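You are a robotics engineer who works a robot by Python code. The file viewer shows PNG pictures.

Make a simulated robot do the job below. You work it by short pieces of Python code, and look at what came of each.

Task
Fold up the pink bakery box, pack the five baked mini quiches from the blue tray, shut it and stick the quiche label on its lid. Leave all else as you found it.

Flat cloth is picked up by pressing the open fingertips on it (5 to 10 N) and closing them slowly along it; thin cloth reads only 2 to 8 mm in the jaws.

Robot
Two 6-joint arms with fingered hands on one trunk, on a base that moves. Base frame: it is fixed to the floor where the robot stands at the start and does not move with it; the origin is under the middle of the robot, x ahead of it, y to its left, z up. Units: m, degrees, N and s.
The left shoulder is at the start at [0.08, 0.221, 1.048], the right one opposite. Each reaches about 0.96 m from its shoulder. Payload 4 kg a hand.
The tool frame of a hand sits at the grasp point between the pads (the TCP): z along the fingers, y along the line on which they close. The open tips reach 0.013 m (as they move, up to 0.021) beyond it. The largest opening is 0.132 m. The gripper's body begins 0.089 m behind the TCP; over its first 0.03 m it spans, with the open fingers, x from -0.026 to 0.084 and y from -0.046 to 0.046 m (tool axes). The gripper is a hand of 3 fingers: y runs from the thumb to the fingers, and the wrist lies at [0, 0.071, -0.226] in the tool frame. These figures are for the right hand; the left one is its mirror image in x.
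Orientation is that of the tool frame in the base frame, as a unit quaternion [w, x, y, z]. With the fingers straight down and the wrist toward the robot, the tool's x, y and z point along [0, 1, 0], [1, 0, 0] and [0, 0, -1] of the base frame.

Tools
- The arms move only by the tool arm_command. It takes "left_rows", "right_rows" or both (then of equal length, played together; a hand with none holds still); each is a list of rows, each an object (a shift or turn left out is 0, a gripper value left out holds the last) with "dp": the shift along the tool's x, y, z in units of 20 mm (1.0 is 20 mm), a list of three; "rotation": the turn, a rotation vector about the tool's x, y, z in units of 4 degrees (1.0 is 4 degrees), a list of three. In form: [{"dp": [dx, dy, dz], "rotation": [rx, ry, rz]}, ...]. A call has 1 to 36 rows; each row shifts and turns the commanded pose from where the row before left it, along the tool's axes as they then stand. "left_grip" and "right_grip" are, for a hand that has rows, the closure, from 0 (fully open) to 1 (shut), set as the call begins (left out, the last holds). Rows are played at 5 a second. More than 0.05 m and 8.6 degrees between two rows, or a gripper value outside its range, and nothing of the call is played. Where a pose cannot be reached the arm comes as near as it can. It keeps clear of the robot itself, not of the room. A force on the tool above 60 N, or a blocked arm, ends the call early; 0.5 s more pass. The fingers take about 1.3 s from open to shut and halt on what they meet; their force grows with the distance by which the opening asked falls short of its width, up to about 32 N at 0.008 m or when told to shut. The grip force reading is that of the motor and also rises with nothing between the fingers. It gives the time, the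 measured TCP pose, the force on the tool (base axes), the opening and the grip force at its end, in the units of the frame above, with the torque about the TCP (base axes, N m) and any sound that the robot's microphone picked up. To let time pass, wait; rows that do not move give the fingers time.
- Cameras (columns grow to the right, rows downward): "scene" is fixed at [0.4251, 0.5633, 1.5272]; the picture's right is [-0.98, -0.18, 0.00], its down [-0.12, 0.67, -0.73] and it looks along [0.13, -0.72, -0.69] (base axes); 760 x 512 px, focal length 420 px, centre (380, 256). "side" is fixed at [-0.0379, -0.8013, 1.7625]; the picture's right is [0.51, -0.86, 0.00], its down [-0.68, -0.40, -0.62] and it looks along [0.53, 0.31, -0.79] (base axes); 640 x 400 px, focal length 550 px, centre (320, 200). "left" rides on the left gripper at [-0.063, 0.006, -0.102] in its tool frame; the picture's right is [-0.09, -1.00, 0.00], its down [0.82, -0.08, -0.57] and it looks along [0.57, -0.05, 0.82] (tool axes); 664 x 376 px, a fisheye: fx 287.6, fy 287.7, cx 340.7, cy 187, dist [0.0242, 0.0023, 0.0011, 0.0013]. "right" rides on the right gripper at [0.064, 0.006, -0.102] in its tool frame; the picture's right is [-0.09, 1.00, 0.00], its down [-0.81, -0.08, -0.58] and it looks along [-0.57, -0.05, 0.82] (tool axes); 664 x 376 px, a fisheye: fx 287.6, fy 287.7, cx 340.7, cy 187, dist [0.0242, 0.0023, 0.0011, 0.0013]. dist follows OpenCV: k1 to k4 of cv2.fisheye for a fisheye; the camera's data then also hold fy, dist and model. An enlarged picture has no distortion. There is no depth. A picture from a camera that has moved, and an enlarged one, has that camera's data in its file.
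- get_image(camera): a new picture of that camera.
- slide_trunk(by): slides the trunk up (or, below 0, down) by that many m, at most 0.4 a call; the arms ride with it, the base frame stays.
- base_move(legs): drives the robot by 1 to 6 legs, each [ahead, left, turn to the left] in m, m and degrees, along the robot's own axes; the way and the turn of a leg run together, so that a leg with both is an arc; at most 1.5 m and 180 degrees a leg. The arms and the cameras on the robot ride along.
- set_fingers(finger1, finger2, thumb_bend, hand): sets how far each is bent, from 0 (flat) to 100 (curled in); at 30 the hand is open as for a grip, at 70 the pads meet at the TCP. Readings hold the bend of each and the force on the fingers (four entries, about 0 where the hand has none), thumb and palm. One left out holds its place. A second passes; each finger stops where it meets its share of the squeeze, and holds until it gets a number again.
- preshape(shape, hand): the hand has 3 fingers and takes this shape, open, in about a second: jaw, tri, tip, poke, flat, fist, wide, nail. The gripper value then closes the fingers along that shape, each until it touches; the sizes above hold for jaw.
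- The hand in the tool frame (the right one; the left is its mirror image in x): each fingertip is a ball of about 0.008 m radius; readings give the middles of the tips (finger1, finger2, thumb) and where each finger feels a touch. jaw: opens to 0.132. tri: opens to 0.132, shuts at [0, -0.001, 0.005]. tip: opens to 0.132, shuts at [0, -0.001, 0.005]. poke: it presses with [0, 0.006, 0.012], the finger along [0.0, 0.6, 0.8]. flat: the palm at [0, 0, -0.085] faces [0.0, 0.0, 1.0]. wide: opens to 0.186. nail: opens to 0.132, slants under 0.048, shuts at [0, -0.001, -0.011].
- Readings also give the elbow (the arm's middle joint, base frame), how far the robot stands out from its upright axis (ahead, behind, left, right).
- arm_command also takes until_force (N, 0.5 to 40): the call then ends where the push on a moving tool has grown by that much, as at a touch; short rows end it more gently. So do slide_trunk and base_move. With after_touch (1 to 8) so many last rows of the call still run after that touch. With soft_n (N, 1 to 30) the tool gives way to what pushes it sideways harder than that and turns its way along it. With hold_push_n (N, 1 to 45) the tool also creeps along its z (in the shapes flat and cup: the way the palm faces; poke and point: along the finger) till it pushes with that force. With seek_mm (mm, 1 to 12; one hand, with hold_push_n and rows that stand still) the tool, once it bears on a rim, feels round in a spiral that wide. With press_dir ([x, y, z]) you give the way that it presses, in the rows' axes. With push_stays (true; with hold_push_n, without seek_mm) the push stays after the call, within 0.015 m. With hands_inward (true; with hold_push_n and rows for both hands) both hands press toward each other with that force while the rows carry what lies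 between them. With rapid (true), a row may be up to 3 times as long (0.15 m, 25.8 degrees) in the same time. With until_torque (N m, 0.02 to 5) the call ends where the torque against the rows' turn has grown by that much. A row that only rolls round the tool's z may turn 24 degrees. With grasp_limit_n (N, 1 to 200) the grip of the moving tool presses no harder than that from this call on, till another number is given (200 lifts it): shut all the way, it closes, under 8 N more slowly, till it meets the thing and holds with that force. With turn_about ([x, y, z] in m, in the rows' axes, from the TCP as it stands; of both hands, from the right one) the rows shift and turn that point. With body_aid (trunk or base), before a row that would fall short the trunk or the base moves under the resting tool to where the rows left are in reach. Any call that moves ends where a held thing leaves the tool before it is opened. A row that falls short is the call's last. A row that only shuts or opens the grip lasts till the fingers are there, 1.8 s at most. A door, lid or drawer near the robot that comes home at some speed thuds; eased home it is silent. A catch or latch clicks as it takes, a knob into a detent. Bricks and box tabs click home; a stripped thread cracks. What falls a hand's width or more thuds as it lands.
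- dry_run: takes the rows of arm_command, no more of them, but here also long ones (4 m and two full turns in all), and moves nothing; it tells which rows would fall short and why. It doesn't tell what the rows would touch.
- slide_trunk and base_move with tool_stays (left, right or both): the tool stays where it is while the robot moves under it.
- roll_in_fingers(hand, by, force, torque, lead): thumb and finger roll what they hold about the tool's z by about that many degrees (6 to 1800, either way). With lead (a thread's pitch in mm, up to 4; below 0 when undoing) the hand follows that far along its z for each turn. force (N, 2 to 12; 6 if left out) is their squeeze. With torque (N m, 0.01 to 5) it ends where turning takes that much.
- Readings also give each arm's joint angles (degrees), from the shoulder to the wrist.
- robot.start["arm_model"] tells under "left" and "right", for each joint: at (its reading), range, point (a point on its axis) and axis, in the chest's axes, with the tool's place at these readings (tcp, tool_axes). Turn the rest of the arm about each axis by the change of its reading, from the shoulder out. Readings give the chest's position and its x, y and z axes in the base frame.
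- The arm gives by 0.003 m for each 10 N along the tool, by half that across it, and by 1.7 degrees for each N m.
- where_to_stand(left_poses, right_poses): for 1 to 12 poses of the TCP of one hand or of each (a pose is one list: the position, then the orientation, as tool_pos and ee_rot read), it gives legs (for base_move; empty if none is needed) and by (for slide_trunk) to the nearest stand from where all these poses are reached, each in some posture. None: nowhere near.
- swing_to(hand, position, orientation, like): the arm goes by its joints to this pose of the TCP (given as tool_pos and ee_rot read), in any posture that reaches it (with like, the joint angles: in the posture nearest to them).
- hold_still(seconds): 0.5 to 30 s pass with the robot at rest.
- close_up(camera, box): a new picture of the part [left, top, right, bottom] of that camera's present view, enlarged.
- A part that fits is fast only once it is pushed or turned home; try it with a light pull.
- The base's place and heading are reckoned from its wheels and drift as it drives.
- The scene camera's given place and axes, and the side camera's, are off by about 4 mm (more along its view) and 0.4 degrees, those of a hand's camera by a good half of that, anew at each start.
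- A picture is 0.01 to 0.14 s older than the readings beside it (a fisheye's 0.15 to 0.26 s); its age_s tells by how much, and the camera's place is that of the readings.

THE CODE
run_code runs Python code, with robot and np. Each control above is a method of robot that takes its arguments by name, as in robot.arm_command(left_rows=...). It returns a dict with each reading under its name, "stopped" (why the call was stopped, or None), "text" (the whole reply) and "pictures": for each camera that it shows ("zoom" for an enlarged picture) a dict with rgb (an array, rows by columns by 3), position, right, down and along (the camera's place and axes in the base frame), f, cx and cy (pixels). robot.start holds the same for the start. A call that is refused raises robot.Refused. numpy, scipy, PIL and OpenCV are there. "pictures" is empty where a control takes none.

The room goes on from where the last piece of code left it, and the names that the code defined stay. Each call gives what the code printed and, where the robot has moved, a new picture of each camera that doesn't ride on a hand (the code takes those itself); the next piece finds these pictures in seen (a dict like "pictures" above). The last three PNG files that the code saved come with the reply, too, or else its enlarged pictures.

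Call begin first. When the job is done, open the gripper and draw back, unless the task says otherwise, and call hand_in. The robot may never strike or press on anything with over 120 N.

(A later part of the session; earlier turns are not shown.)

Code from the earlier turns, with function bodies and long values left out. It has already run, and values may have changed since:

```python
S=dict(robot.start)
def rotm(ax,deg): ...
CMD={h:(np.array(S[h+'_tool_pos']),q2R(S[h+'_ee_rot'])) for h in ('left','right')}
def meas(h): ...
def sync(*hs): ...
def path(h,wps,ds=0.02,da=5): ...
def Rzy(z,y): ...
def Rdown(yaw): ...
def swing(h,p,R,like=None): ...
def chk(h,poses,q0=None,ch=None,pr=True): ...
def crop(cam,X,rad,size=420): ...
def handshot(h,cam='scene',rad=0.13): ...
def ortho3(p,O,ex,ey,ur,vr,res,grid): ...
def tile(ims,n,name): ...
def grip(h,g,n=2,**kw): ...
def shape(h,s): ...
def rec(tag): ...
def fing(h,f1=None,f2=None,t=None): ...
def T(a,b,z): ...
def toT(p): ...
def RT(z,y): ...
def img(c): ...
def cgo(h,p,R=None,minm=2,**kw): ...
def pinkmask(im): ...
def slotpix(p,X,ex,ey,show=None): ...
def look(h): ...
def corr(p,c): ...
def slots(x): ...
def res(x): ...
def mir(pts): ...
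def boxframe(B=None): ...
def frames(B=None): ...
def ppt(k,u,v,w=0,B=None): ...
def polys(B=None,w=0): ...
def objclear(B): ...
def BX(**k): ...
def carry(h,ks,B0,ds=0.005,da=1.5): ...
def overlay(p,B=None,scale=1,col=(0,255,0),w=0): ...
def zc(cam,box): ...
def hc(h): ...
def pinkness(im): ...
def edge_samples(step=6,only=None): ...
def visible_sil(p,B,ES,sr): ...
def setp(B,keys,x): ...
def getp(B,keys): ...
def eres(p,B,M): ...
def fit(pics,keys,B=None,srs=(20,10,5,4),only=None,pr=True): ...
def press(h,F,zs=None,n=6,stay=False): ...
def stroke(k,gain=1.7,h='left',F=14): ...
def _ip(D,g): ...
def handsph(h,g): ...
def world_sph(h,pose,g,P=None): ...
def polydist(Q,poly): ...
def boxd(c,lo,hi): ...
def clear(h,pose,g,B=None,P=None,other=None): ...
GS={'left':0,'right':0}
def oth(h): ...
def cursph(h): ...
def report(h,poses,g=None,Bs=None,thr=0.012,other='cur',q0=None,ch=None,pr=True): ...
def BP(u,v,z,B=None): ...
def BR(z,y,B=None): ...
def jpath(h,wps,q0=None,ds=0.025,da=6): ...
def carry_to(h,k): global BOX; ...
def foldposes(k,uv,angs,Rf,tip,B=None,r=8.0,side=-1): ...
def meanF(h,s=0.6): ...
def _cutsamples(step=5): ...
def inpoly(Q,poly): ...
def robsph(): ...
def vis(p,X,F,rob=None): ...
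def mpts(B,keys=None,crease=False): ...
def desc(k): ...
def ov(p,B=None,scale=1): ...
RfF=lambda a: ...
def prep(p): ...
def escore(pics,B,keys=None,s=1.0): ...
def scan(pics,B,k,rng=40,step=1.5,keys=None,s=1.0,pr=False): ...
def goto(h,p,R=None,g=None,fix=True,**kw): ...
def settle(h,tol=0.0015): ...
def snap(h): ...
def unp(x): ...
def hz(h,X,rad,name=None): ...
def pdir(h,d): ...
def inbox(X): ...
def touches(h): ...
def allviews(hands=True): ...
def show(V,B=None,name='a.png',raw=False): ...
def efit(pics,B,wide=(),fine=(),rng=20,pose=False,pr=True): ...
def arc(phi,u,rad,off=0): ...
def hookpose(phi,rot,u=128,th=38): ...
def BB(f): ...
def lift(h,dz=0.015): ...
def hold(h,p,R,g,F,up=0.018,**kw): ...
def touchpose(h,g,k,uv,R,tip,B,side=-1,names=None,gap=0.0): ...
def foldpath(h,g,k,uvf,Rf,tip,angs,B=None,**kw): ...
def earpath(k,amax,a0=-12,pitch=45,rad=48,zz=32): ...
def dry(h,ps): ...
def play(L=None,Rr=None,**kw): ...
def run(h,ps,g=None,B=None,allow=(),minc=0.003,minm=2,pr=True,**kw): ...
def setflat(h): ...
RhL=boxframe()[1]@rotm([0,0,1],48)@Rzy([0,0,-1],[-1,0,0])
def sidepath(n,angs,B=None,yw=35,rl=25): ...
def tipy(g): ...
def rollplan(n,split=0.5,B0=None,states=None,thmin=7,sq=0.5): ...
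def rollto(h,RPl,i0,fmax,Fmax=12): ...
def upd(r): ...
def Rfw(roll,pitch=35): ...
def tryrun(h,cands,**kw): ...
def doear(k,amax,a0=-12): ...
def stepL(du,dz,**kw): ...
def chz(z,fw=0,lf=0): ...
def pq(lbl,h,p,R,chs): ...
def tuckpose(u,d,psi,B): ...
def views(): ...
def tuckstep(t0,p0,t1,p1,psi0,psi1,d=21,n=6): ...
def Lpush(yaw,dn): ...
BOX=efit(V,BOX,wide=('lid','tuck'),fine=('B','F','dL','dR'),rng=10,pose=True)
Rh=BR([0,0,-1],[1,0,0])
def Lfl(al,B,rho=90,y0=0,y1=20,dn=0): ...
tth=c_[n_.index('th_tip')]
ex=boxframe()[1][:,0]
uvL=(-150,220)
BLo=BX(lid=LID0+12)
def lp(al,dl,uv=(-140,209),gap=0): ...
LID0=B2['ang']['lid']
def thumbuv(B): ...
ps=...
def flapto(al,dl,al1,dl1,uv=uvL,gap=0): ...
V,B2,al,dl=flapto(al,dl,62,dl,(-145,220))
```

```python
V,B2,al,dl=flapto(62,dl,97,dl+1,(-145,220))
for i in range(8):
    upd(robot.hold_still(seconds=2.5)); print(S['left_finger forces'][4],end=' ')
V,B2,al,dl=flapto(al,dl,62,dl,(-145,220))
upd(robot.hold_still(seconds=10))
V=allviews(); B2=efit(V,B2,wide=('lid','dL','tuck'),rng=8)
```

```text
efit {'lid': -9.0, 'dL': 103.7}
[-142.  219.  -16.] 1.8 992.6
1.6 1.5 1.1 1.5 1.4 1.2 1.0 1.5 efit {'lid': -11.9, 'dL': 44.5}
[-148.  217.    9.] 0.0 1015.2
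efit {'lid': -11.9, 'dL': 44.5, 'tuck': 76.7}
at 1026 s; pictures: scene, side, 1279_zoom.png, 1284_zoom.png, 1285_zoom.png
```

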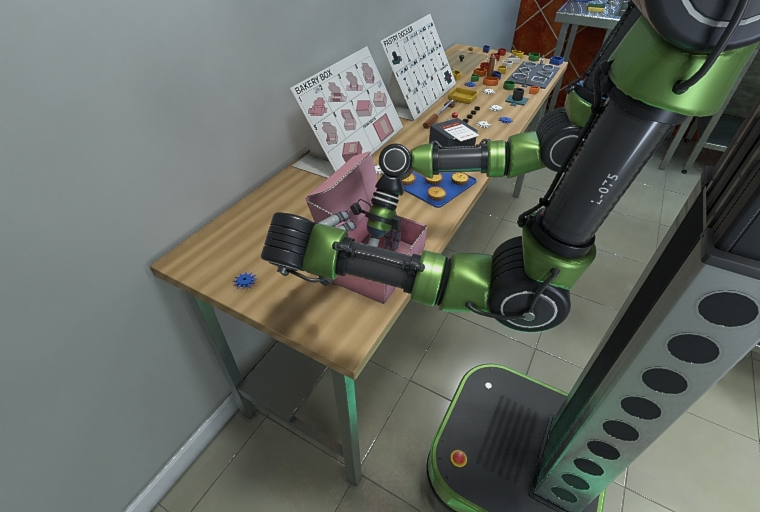

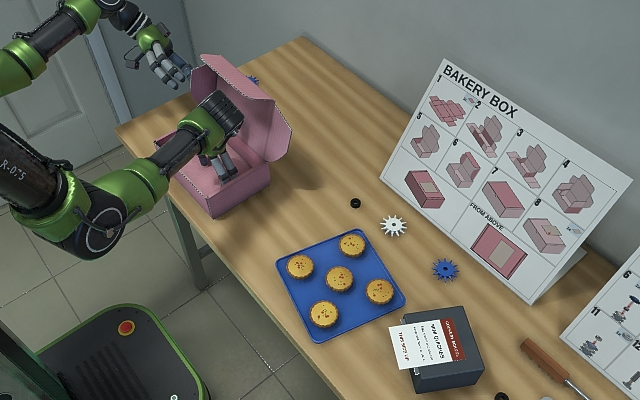

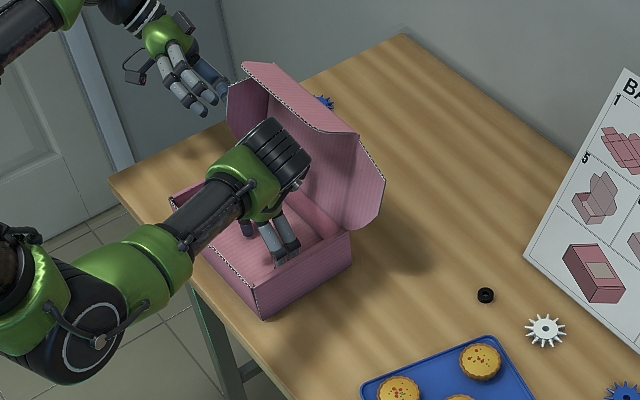

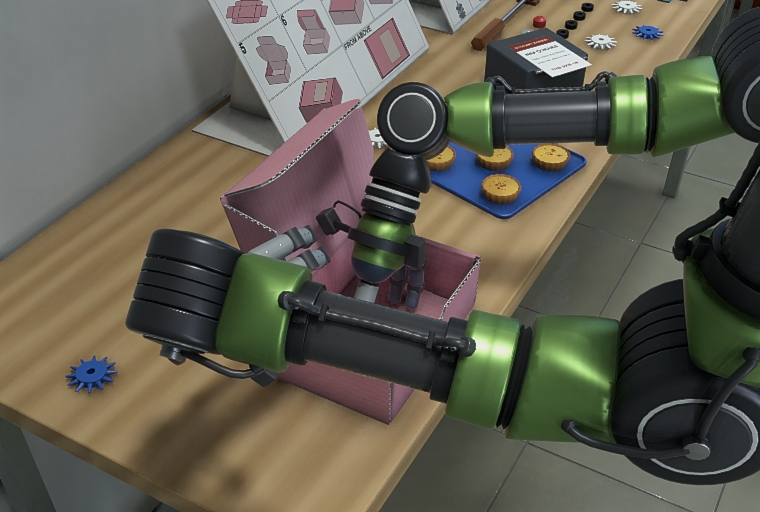

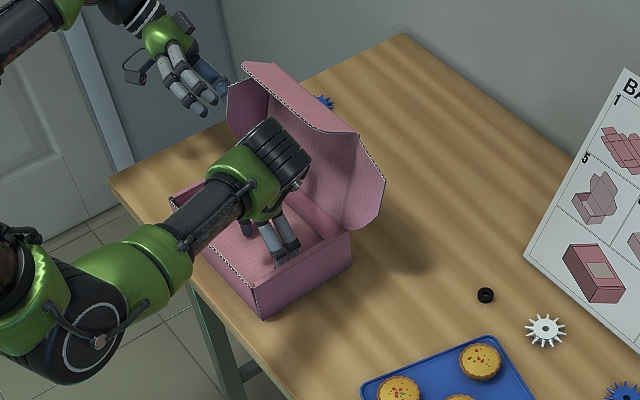

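```python
B2=efit(V,BX(dL=85,lid=-12),wide=('dL',),fine=('lid','tuck'),rng=15); show(V,B2,'a.png')
```

```text
efit {'dL': 85.1, 'lid': -11.7, 'tuck': 76.5}
at 1026 s; pictures: a.png
```

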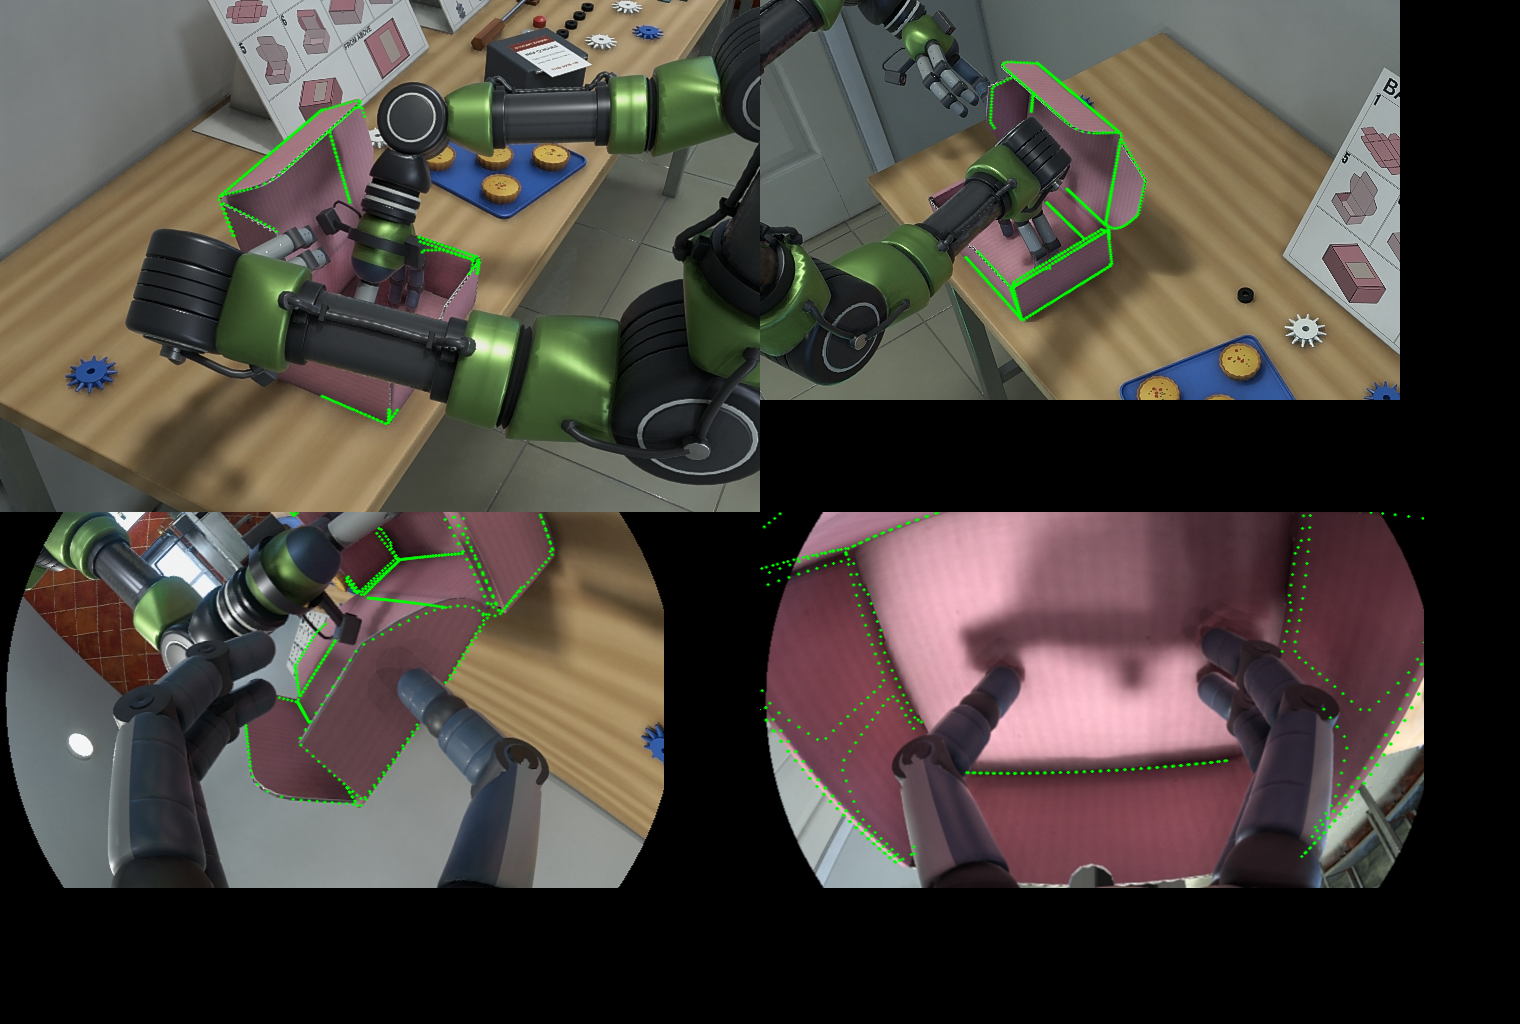

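```python
BOX=B2
p,R=CMD['left']
run('left',path('left',[(p-ex*0.07,R)]),0.6,allow=('dL',),pr=False)
lift('right',0.02); sync('right')
Rt=boxframe()[1]@rotm([1,0,0],15)@Rzy([0,0,-1],[1,0,0])
def Rfl(al,B,rho=70,y0=15,y1=10,dn=20):
    Rk=frames(B)['lid'][1]
    return Rk@rotm([0,1,0],-np.interp(al,[0,110],[y0,y1]))@rotm([0,0,1],dn)@Rzy([-1,0,0],[0,np.cos(np.radians(rho)),np.sin(np.radians(rho))])
n_,c_,r_=handsph('right',0.6); tthR=c_[n_.index('th_tip')]
def rp(al,lid,uv=(150,220),gap=0):
    Bk=BX(dR=al,lid=lid); return touchpose('right',0.6,'dR',uv,Rfl(al,BLo),tthR,Bk,names=['th_'],gap=gap)
p0=rp(BOX['ang']['dR'],BOX['ang']['lid'],gap=0.012)
run('right',path('right',[(BP(10,-20,60),Rh),(BP(10,-30,120),Rt),(BP(140,-40,160),Rt),(p0[0]+ex*0.08+BP(0,-40,0)-BP(0,0,0),p0[1])]),0.6); settle('right')
RhL=BR([0,0,-1],[1,-0.45,0])
RtL=boxframe()[1]@rotm([1,0,0],15)@rotm([0,1,0],-10)@Rzy([0,0,-1],[1,-0.45,0])
run('left',path('left',[(BP(-170,-40,160),RtL),(BP(-25,-15,110),RtL),(BP(-25,-10,50),RhL)]),0.45); settle('left')
hold('left',BP(-25,-10,13),RhL,0.45,22,up=0.02,pr=True)
V=allviews(); BOX=efit(V,BOX,wide=('lid','dR'),fine=('B','dL','tuck'),rng=10,pose=True); show(V,BOX,'a.png')
for al in(0,50,105): print(al,end=' '); report('right',[rp(al,-5)],0.6,BX(dR=al,lid=-5))
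```

```text
right worst margin -49.6 end q [ 22.   7.  87.  39. -78. 222.] min elbow z 1.109 min wrist z 1.071 min|q5| 72
   n=45 maxdq=6 near: {}
Traceback (most recent call last):
  File "code113", line 13, in <module>
    run('right',path('right',[(BP(10,-20,60),Rh),(BP(10,-30,120),Rt),(BP(140,-40,160),Rt),(p0[0]+ex*0.08+BP(0,-40,0)-BP(0,0,0),p0[1])]),0.6); settle('right')
    ~~~^^^^^^^^^^^^^^^^^^^^^^^^^^^^^^^^^^^^^^^^^^^^^^^^^^^^^^^^^^^^^^^^^^^^^^^^^^^^^^^^^^^^^^^^^^^^^^^^^^^^^^^^^^^^^^^^^^^^^^^^^^^^^^^^^^^^^
  File "code62", line 24, in run
    if w<minm or bad: raise RuntimeError('not played: margin %.0f, %s'%(w,bad))
                      ^^^^^^^^^^^^^^^^^^^^^^^^^^^^^^^^^^^^^^^^^^^^^^^^^^^^^^^^^
RuntimeError: not played: margin -50, {}
at 1028 s; pictures: scene, side
```

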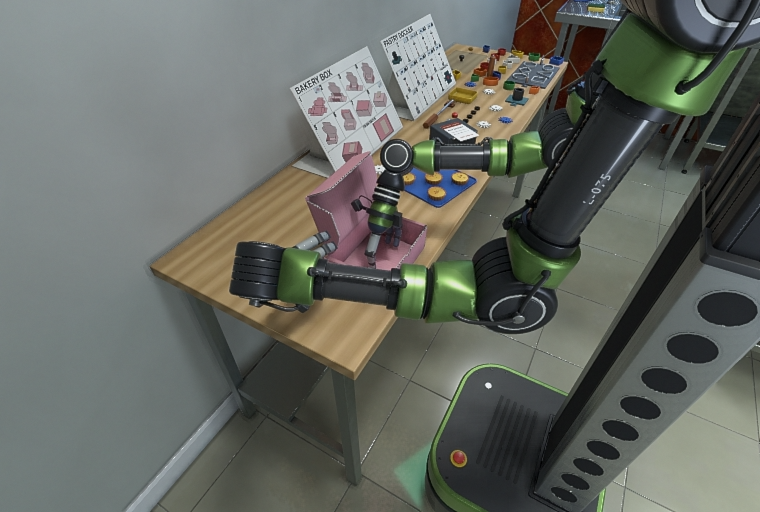

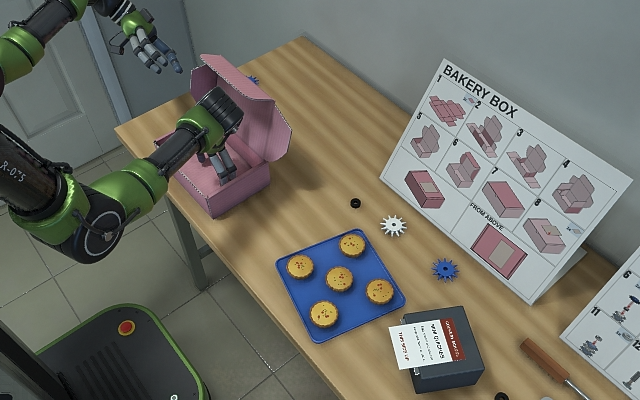

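```python
wp=[(BP(10,-20,60),Rh),(BP(10,-30,120),Rt),(BP(150,-50,170),Rfw(90,50)),(BP(200,-30,200),Rfw(0,30)),(p0[0]+ex*0.08+BP(0,-40,0)-BP(0,0,0),p0[1])]
run('right',path('right',wp,da=7),0.6); settle('right')
RhL=BR([0,0,-1],[1,-0.45,0])
RtL=boxframe()[1]@rotm([1,0,0],15)@rotm([0,1,0],-10)@Rzy([0,0,-1],[1,-0.45,0])
run('left',path('left',[(BP(-170,-40,160),RtL),(BP(-25,-15,110),RtL),(BP(-25,-10,50),RhL)]),0.45); settle('left')
hold('left',BP(-25,-10,13),RhL,0.45,22,up=0.02,pr=True)
V=allviews(); BOX=efit(V,BOX,wide=('lid','dR'),fine=('B','dL','tuck'),rng=10,pose=True); show(V,BOX,'a.png')
for al in(0,50,105): print(al,end=' '); report('right',[rp(al,-5)],0.6,BX(dR=al,lid=-5))
```

```text
right worst margin 17.8 end q [  22.    7.   87.   39.  -78. -138.] min elbow z 1.109 min wrist z 1.071 min|q5| 63
   n=44 maxdq=11 near: {}
left worst margin 19.4 end q [-34.   9.  81. -40. -96. -82.] min elbow z 1.108 min wrist z 1.078 min|q5| 77
   n=24 maxdq=7 near: {}
left worst margin 21.8 end q [-33.   9.  77. -39. -93. -81.] min elbow z 1.121 min wrist z 1.061 min|q5| 93
   n=1 maxdq=0 near: {'TL': '10 th_0 @0', 'IL': '10 th_0 @0'}
hold left [-25.4  -9.   13.9] [-3.9, 2.8, 21.5] [7.0, 7.5, 0.0, 0.1, 6.8, 0.1]
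efit {'a': 294.5, 'b': 116.2, 'yaw': 0.6, 'lid': -10.3, 'dR': 5.5, 'B': 86.4, 'dL': 84.0, 'tuck': 74.2}
0 right worst margin 43.5 end q [  11.    8.   87.   35.  -71. -128.] min elbow z 1.119 min wrist z 1.110 min|q5| 71
   n=1 maxdq=0 near: {'dR': '0 th_tip @0'}
50 right worst margin 40.7 end q [  11.    2.   95.   37.  -74. -129.] min elbow z 1.112 min wrist z 1.113 min|q5| 74
   n=1 maxdq=0 near: {'dR': '-0 th_tip @0', 'other': '39 f2_1/wrist @0'}
105 right worst margin 42.5 end q [   5.   -1.   98.   36.  -73. -126.] min elbow z 1.110 min wrist z 1.113 min|q5| 73
   n=1 maxdq=0 near: {'dR': '0 th_tip @0', 'other': '-6 f2_1/wrist @0'}
at 1050 s; pictures: scene, side, a.png
```

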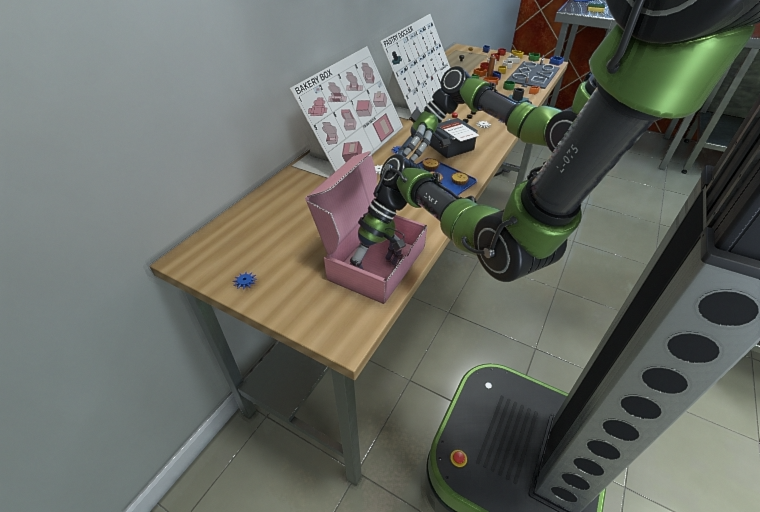

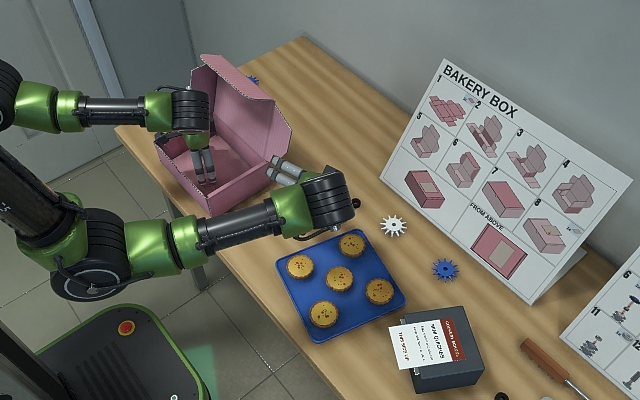

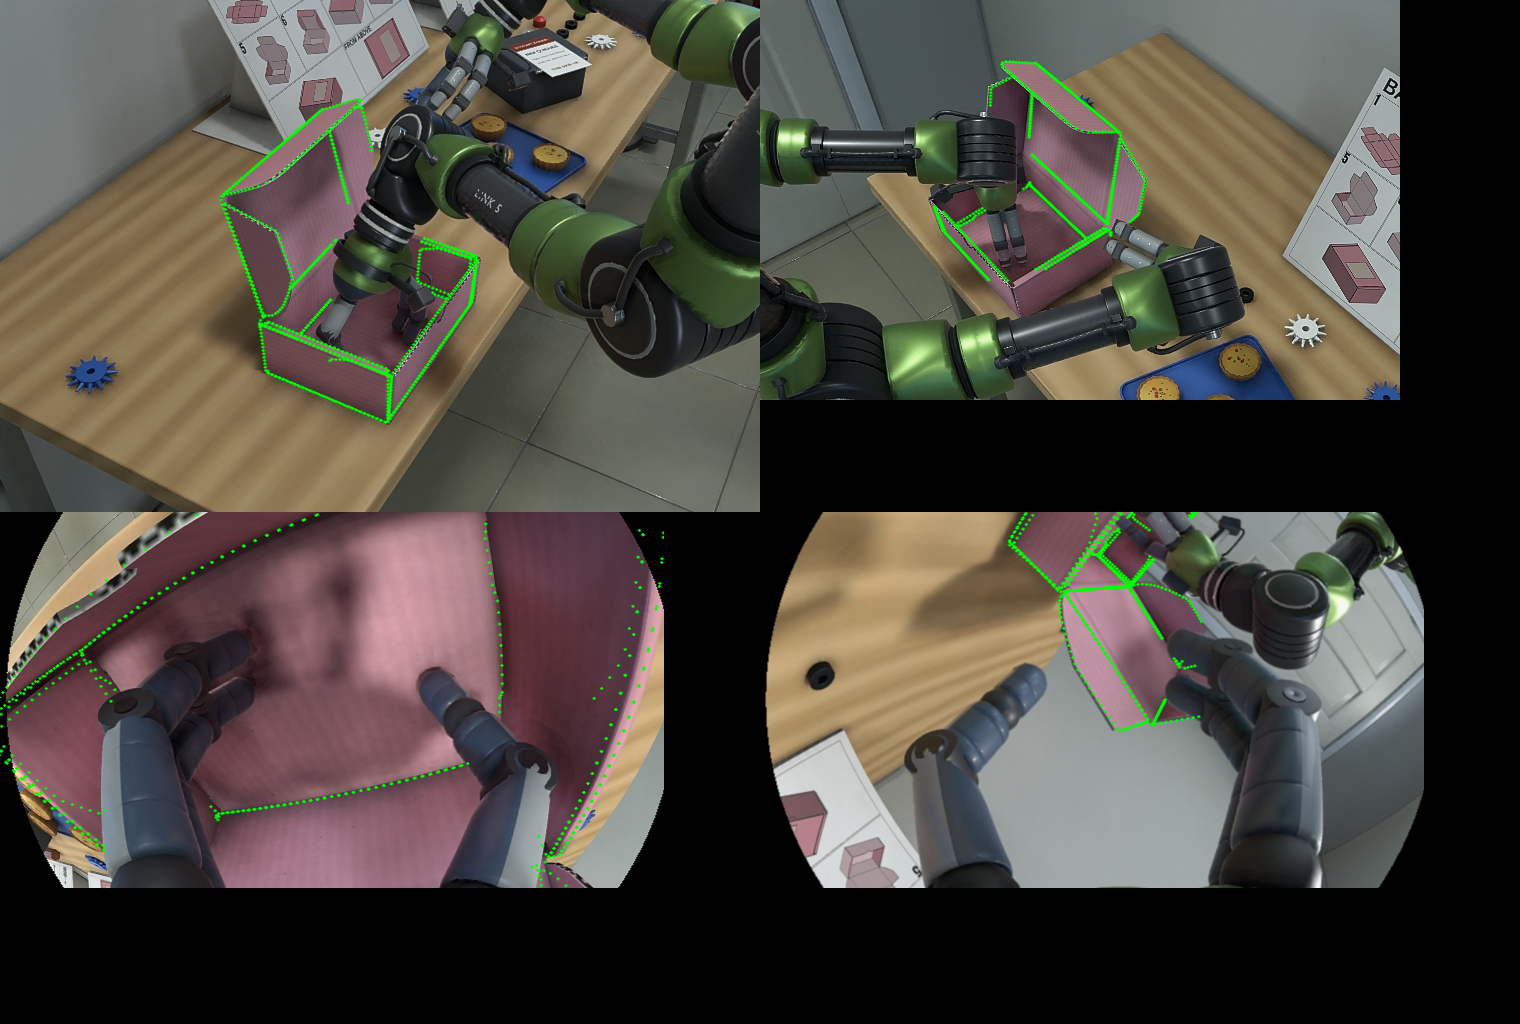

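```python
lid=BOX['ang']['lid']; al=BOX['ang']['dR']; uvR=(146,208)
p0=rp(al,lid,uvR,gap=0.012)
run('right',path('right',[(p0[0]+ex*0.07,p0[1]),p0]),0.6); settle('right')
def thumbuvR(B):
    p,R=meas('right'); t,Rk=frames(B)['dR']; return np.round(Rk.T@(p+R@np.array(S['right_fingertips'][2])-t)*1000)
for al1,dl in((20,10),(34,2),(48,0),(62,0)):
    ps=path('right',[rp(al+(al1-al)*s,lid+dl*s,uvR) for s in np.linspace(0,1,6)])
    run('right',ps,0.6,allow=('dR','lid'),pr=False)
    V=allviews(); B2=efit(V,BX(dR=al1,lid=lid+dl),wide=('lid','dR'),rng=15)
    al,lid=B2['ang']['dR'],B2['ang']['lid']; print(thumbuvR(B2),S['right_finger forces'])
    if abs(thumbuvR(B2)[0])>157 or lid>14: break
show(V,B2,'a.png')
```

```text
right worst margin 33.8 end q [  10.    9.   82.   36.  -69. -130.] min elbow z 1.121 min wrist z 1.094 min|q5| 69
   n=7 maxdq=3 near: {}
efit {'lid': 1.2, 'dR': 17.2}
[147. 207.  -9.] [0.0, 0.0, 0.1, 0.1, 1.7, 0.0]
efit {'lid': 7.8, 'dR': 26.2}
[145. 208.  -9.] [0.0, 0.0, 0.0, 0.0, 2.5, 0.1]
efit {'lid': 8.4, 'dR': 42.3}
[145. 207.  -6.] [0.1, 0.0, 0.1, 0.1, 2.6, 0.0]
efit {'lid': 8.2, 'dR': 60.0}
[145. 207.  -8.] [0.0, 0.0, 0.0, 0.0, 2.5, 0.0]
at 1062 s; pictures: scene, side, a.png
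```

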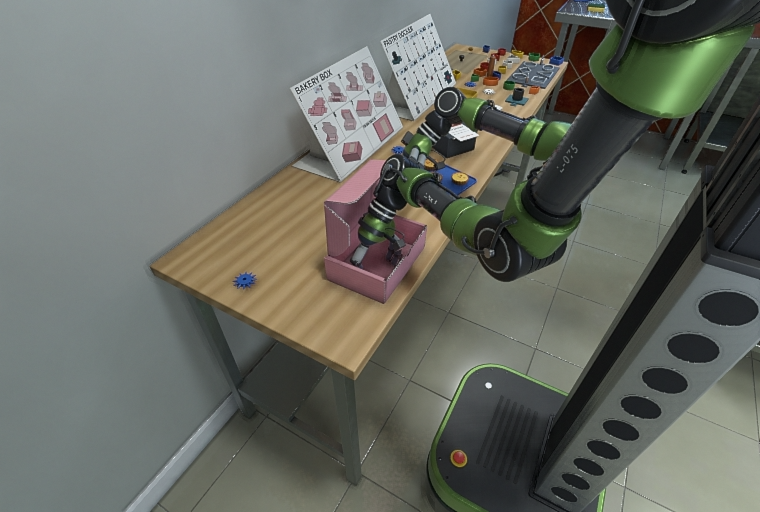

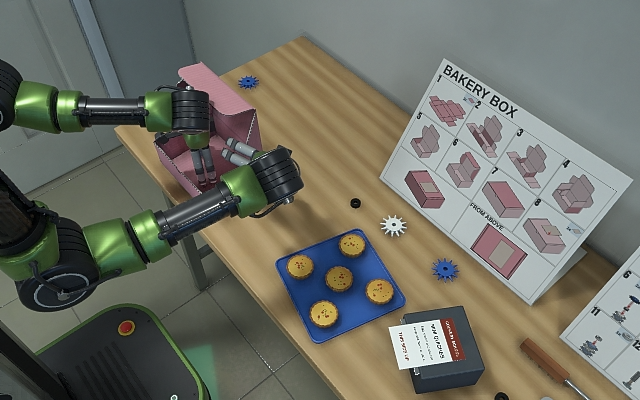

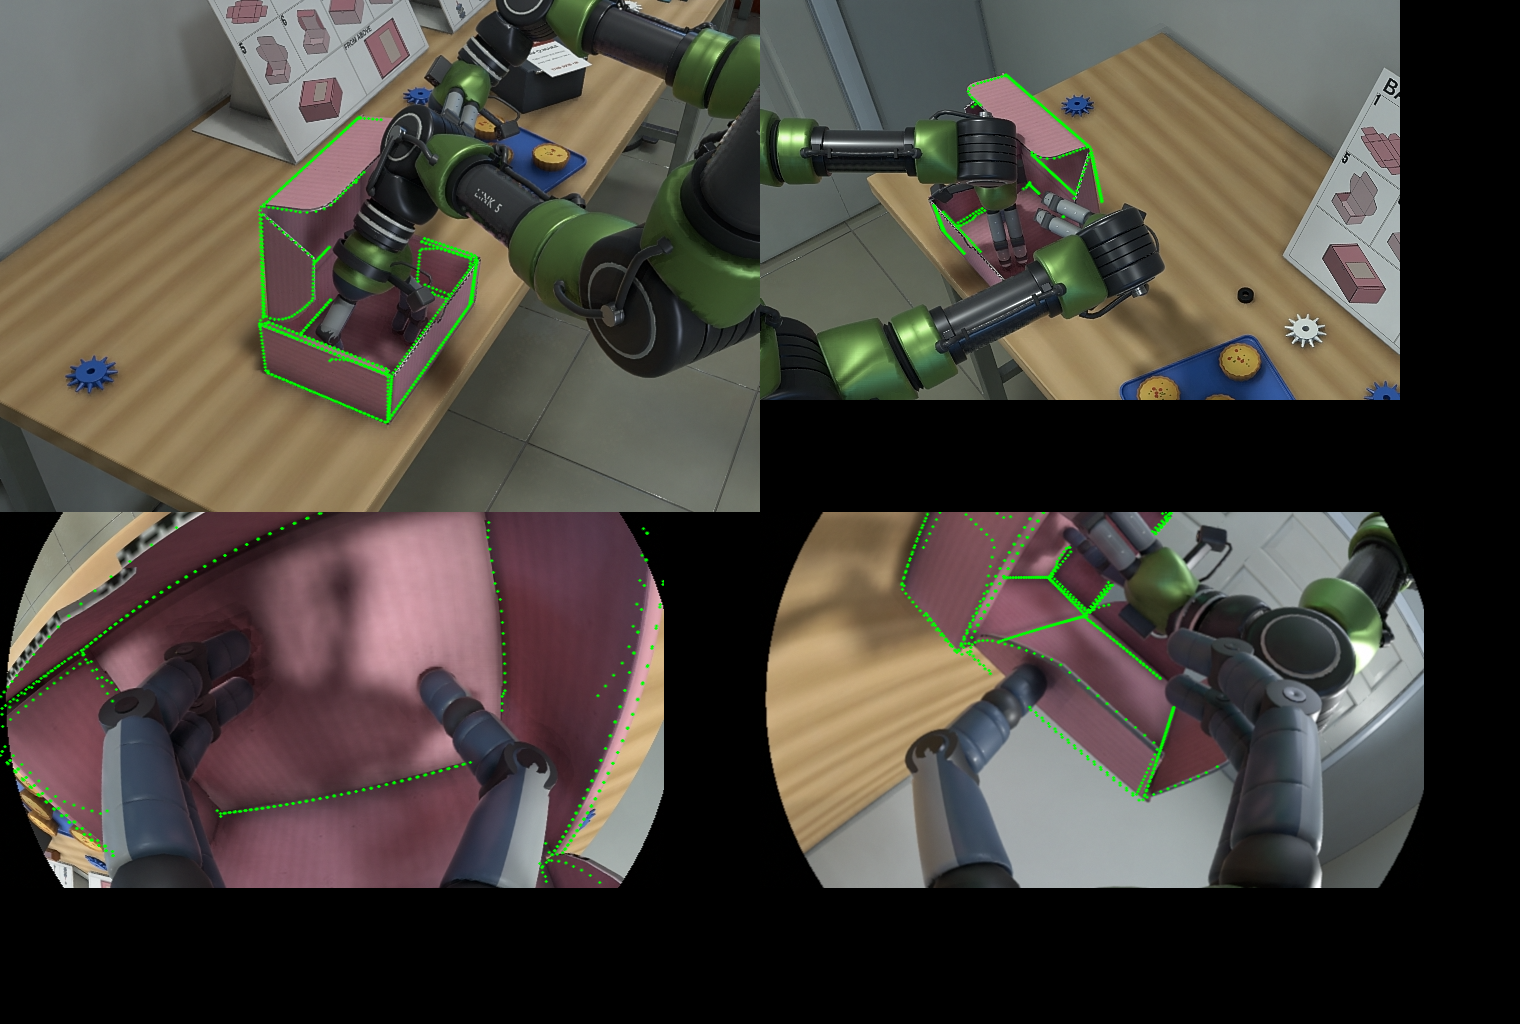

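```python
uvR=(142,208)
w,best,o=report('right',[rp(a,5,uvR) for a in(70,85,104)],0.6,BX(dR=104,lid=5),thr=0.02)
if best['other'][0]>0.012:
    for al1,dl in((82,-1),(101,-3)):
        ps=path('right',[rp(al+(al1-al)*s,lid+dl*s,uvR) for s in np.linspace(0,1,6)[1:]])
        run('right',ps,0.6,allow=('dR','lid'),pr=False)
        V=allviews(); B2=efit(V,BX(dR=al1,lid=lid+dl),wide=('lid','dR'),rng=15)
        al,lid=B2['ang']['dR'],B2['ang']['lid']; print(thumbuvR(B2),S['right_finger forces'])
    show(V,B2,'a.png')
```

```text
right worst margin 42.3 end q [   6.   -2.   95.   37.  -70. -128.] min elbow z 1.110 min wrist z 1.092 min|q5| 70
   n=3 maxdq=2 near: {'dR': '-0 th_tip @2', 'other': '4 f2_1/wrist @2'}
at 1062 s; pictures: none, as the robot has not moved
```

```python
def rp2(al,lid,uv,rho,y1,dn,gap=0):
    Bk=BX(dR=al,lid=lid); return touchpose('right',0.6,'dR',uv,Rfl(110,BLo,rho=rho,y1=y1,dn=dn),tthR,Bk,names=['th_'],gap=gap)
oth_=cursph('left')
for rho in(70,85,100):
  for y1 in(10,25,40):
    for dn in(20,5):
        ps=rp2(104,5,uvR,rho,y1,dn); w,o=chk('right',[ps],pr=False); cl=clear('right',ps,0.6,BX(dR=104,lid=5),o[0][2],oth_)
        print(rho,y1,dn,int(w),round(cl['other'][0]*1000),cl['other'][1],{k:(round(v[0]*1000),v[1]) for k,v in cl.items() if v[0]<0.012 and k!='other'})
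```

```text
70 10 20 43 5 f2_1/wrist {'dR': (0, 'th_tip')}
70 10 5 38 11 f2_1/wrist {'dR': (0, 'th_tip')}
70 25 20 42 -4 f2_1/wrist {'dR': (0, 'th_tip')}
70 25 5 46 1 f2_1/wrist {'dR': (0, 'th_tip')}
70 40 20 37 -15 f2_0/wrist {'dR': (0, 'th_tip')}
70 40 5 39 -11 f2_0/wrist {'dR': (0, 'th_tip')}
85 10 20 25 14 f2_1/wrist {'dR': (0, 'th_tip')}
85 10 5 18 18 f2_1/wrist {'dR': (0, 'th_tip')}
85 25 20 43 1 f2_1/wrist {'dR': (0, 'th_tip')}
85 25 5 36 5 f2_1/wrist {'dR': (0, 'th_tip')}
85 40 20 37 -11 f2_0/wrist {'dR': (0, 'th_tip')}
85 40 5 42 -6 f2_1/wrist {'dR': (0, 'th_tip')}
100 10 20 3 31 f2_tip/wrist {'dR': (0, 'th_tip')}
100 10 5 -5 30 f2_tip/wrist {'dR': (0, 'th_tip')}
100 25 20 23 16 f2_1/wrist {'dR': (0, 'th_tip')}
100 25 5 6 18 f2_1/wrist {'dR': (0, 'th_tip')}
100 40 20 39 5 f2_1/wrist {'dR': (0, 'th_tip')}
100 40 5 45 8 f2_1/wrist {'dR': (0, 'th_tip')}
at 1062 s; pictures: none, as the robot has not moved
```

```python
for al1,dl in((82,-1),(102,-3)):
    ps=path('right',[rp2(al+(al1-al)*s,lid+dl*s,uvR,80,-5,20) for s in np.linspace(0,1,6)[1:]],da=4)
    w,best,o=report('right',ps,0.6,BX(dR=al1,lid=lid+dl),thr=0.0); assert best['other'][0]>0.012
    run('right',ps,0.6,allow=('dR','lid'),pr=False)
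    V=allviews(); B2=efit(V,BX(dR=al1,lid=lid+dl),wide=('lid','dR'),rng=15)
    al,lid=B2['ang']['dR'],B2['ang']['lid']; print(thumbuvR(B2),S['right_finger forces'])
show(V,B2,'a.png')
```

```text
right worst margin 13.7 end q [  12.    6.   80.   55.  -77. -157.] min elbow z 1.111 min wrist z 1.055 min|q5| 72
   n=10 maxdq=5 near: {'dR': '-0 th_tip @9', 'other': '33 f2_1/wrist @0'}
efit {'lid': 8.4, 'dR': 85.0}
[139. 208. -14.] [0.0, 0.0, 0.0, 0.0, 2.9, 0.1]
right worst margin 15.3 end q [  10.    5.   81.   55.  -75. -155.] min elbow z 1.116 min wrist z 1.054 min|q5| 75
   n=5 maxdq=0 near: {'other': '26 f2_1/wrist @4'}
efit {'lid': 6.7, 'dR': 101.4}
[140. 208.  -9.] [0.0, 0.0, 0.0, 0.0, 2.1, 0.1]
at 1067 s; pictures: scene, side, a.png
```

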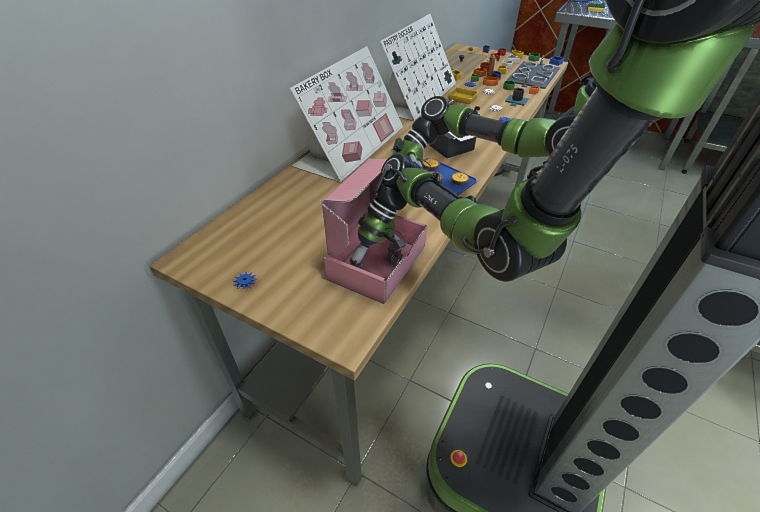

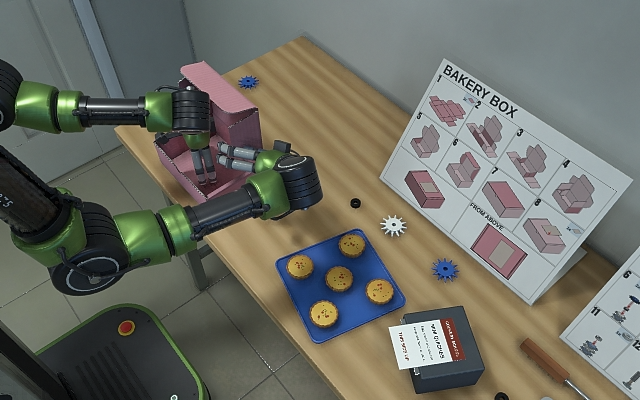

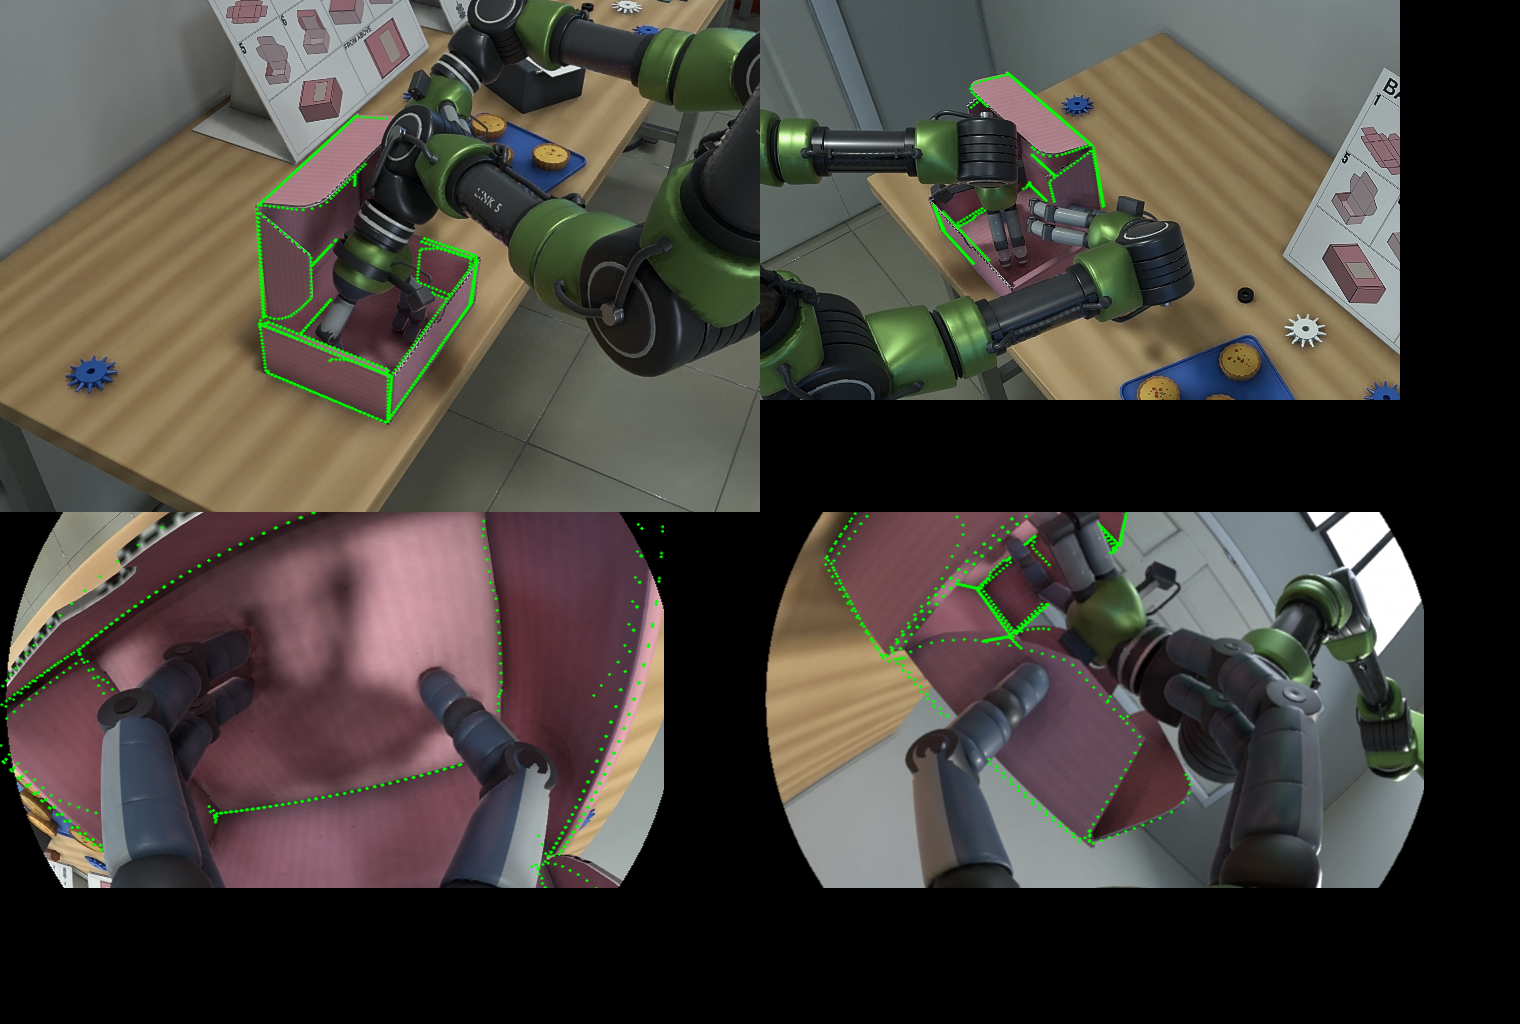

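```python
upd(robot.hold_still(seconds=20))
p,R=CMD['right']
run('right',path('right',[(p+ex*0.04,R)],ds=0.008),0.6,allow=('dR','lid'),pr=False)
run('right',path('right',[(p+ex*0.10+[0,0,0.02],R)]),0.6,allow=('dR','lid'),pr=False)
V=allviews(); B2=efit(V,BX(dR=84,lid=0),wide=('lid','dR'),fine=('dL','tuck','B'),rng=15,pose=True); show(V,B2,'a.png')
```

```text
efit {'a': 295.7, 'b': 115.1, 'yaw': 1.8, 'lid': 0.9, 'dR': 89.9, 'dL': 78.8, 'tuck': 70.8, 'B': 87.1}
at 1091 s; pictures: scene, side, a.png
```

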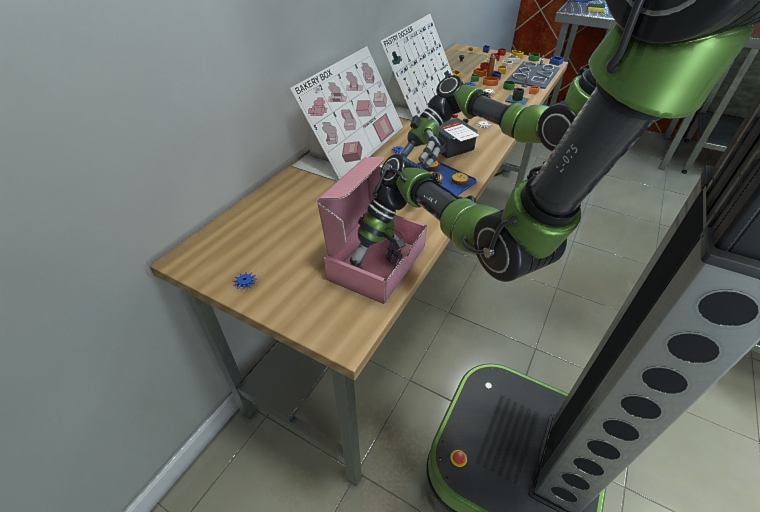

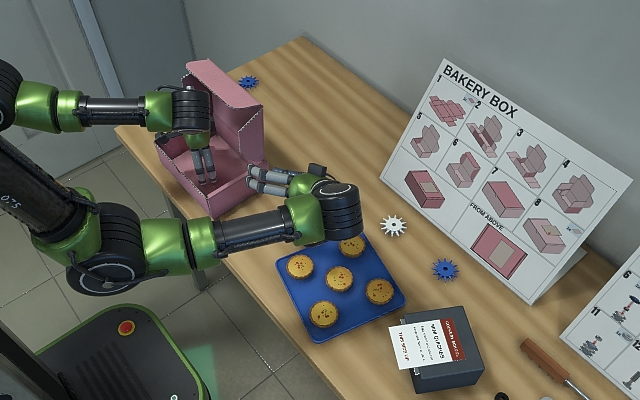

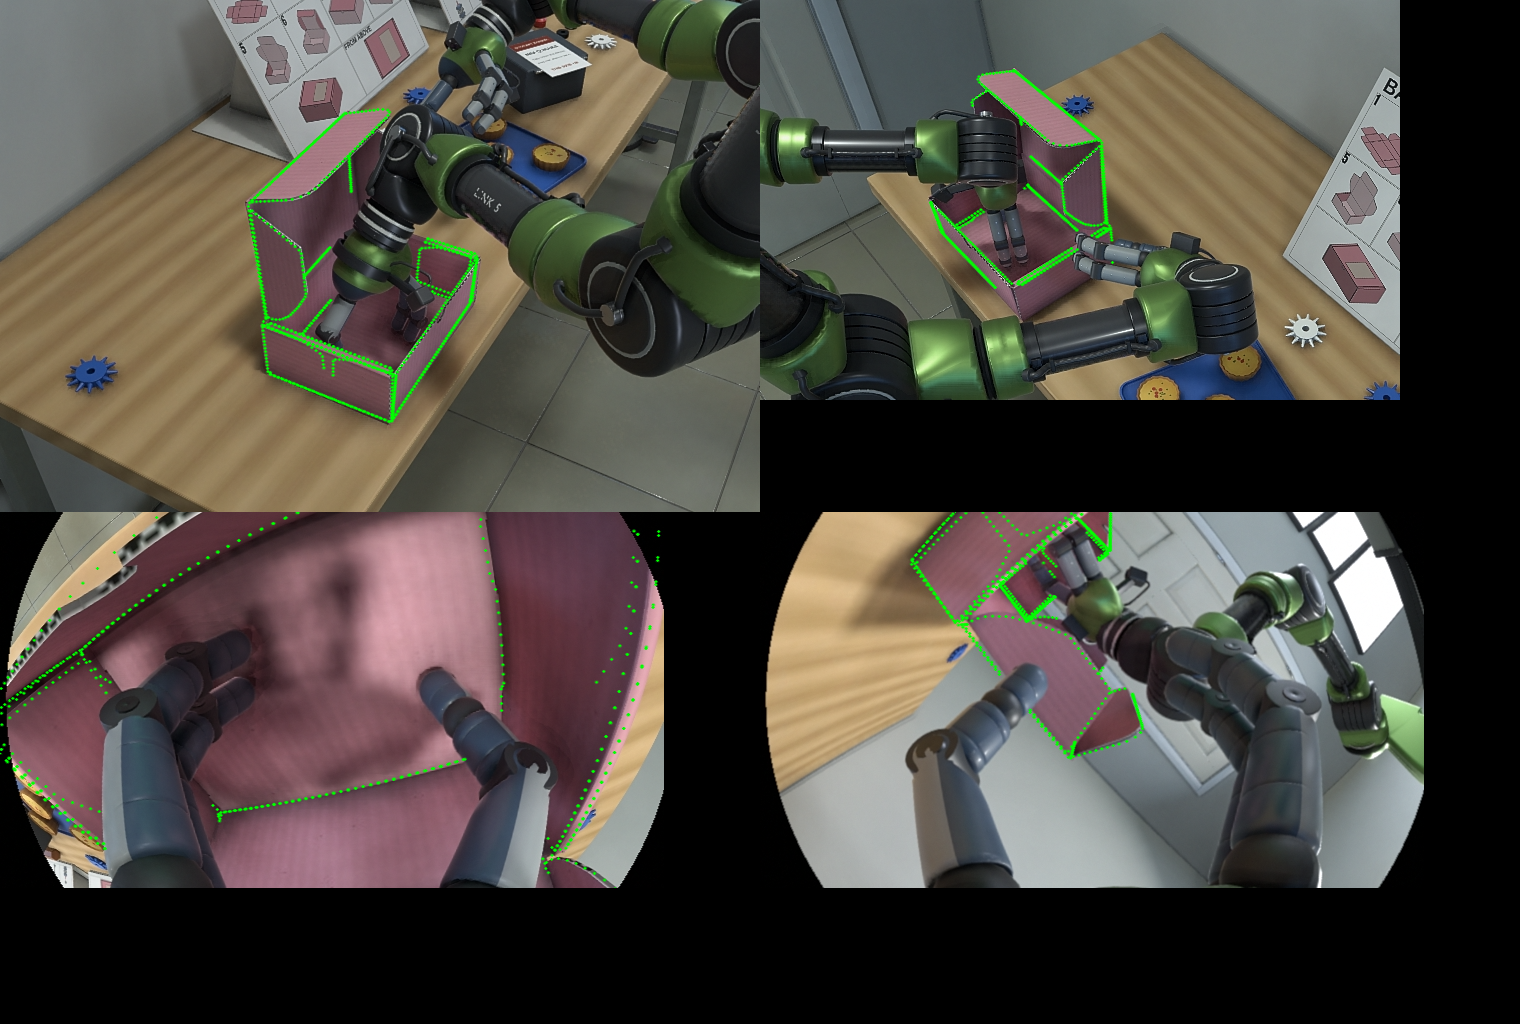

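```python
BOX=B2
lift('left',0.02); sync('left')
RpL=boxframe()[1]@rotm([1,0,0],50)@Rzy([0,0,-1],[1,0.6,0])
RtL2=boxframe()[1]@rotm([1,0,0],18)@Rzy([0,0,-1],[1,-0.45,0])
run('left',path('left',[(BP(-25,-12,55),RhL),(BP(-30,-30,115),RtL2),(BP(-90,-70,170),RpL)]),0.45)
grip('left',1.0,n=1); GS['left']=1.0
Rp=boxframe()[1]@rotm([1,0,0],28)@Rzy([0,0,-1],[-1,0,0])
run('right',path('right',[(BP(170,-30,140),Rp),(BP(105,-35,110),Rp)]),0.75); settle('right')
V=allviews(); BOX=efit(V,BOX,wide=('lid',),fine=('dL','dR','tuck','B'),rng=8,pose=True); show(V,BOX,'a.png')
```

```text
left worst margin 8.6 end q [ -45.  -19.  120.  -43. -106.   -8.] min elbow z 1.108 min wrist z 1.068 min|q5| 94
   n=19 maxdq=6 near: {'tuck': '8 wrist @1'}
right worst margin 14.6 end q [-37.  -8. 105. -48. -99. -51.] min elbow z 1.108 min wrist z 1.086 min|q5| 66
   n=23 maxdq=7 near: {'other': '10 wrist/wrist @22'}
efit {'a': 293.5, 'b': 113.6, 'yaw': -0.5, 'lid': 1.0, 'dL': 81.3, 'dR': 86.8, 'tuck': 74.2, 'B': 86.4}
at 1106 s; pictures: scene, side, a.png
```

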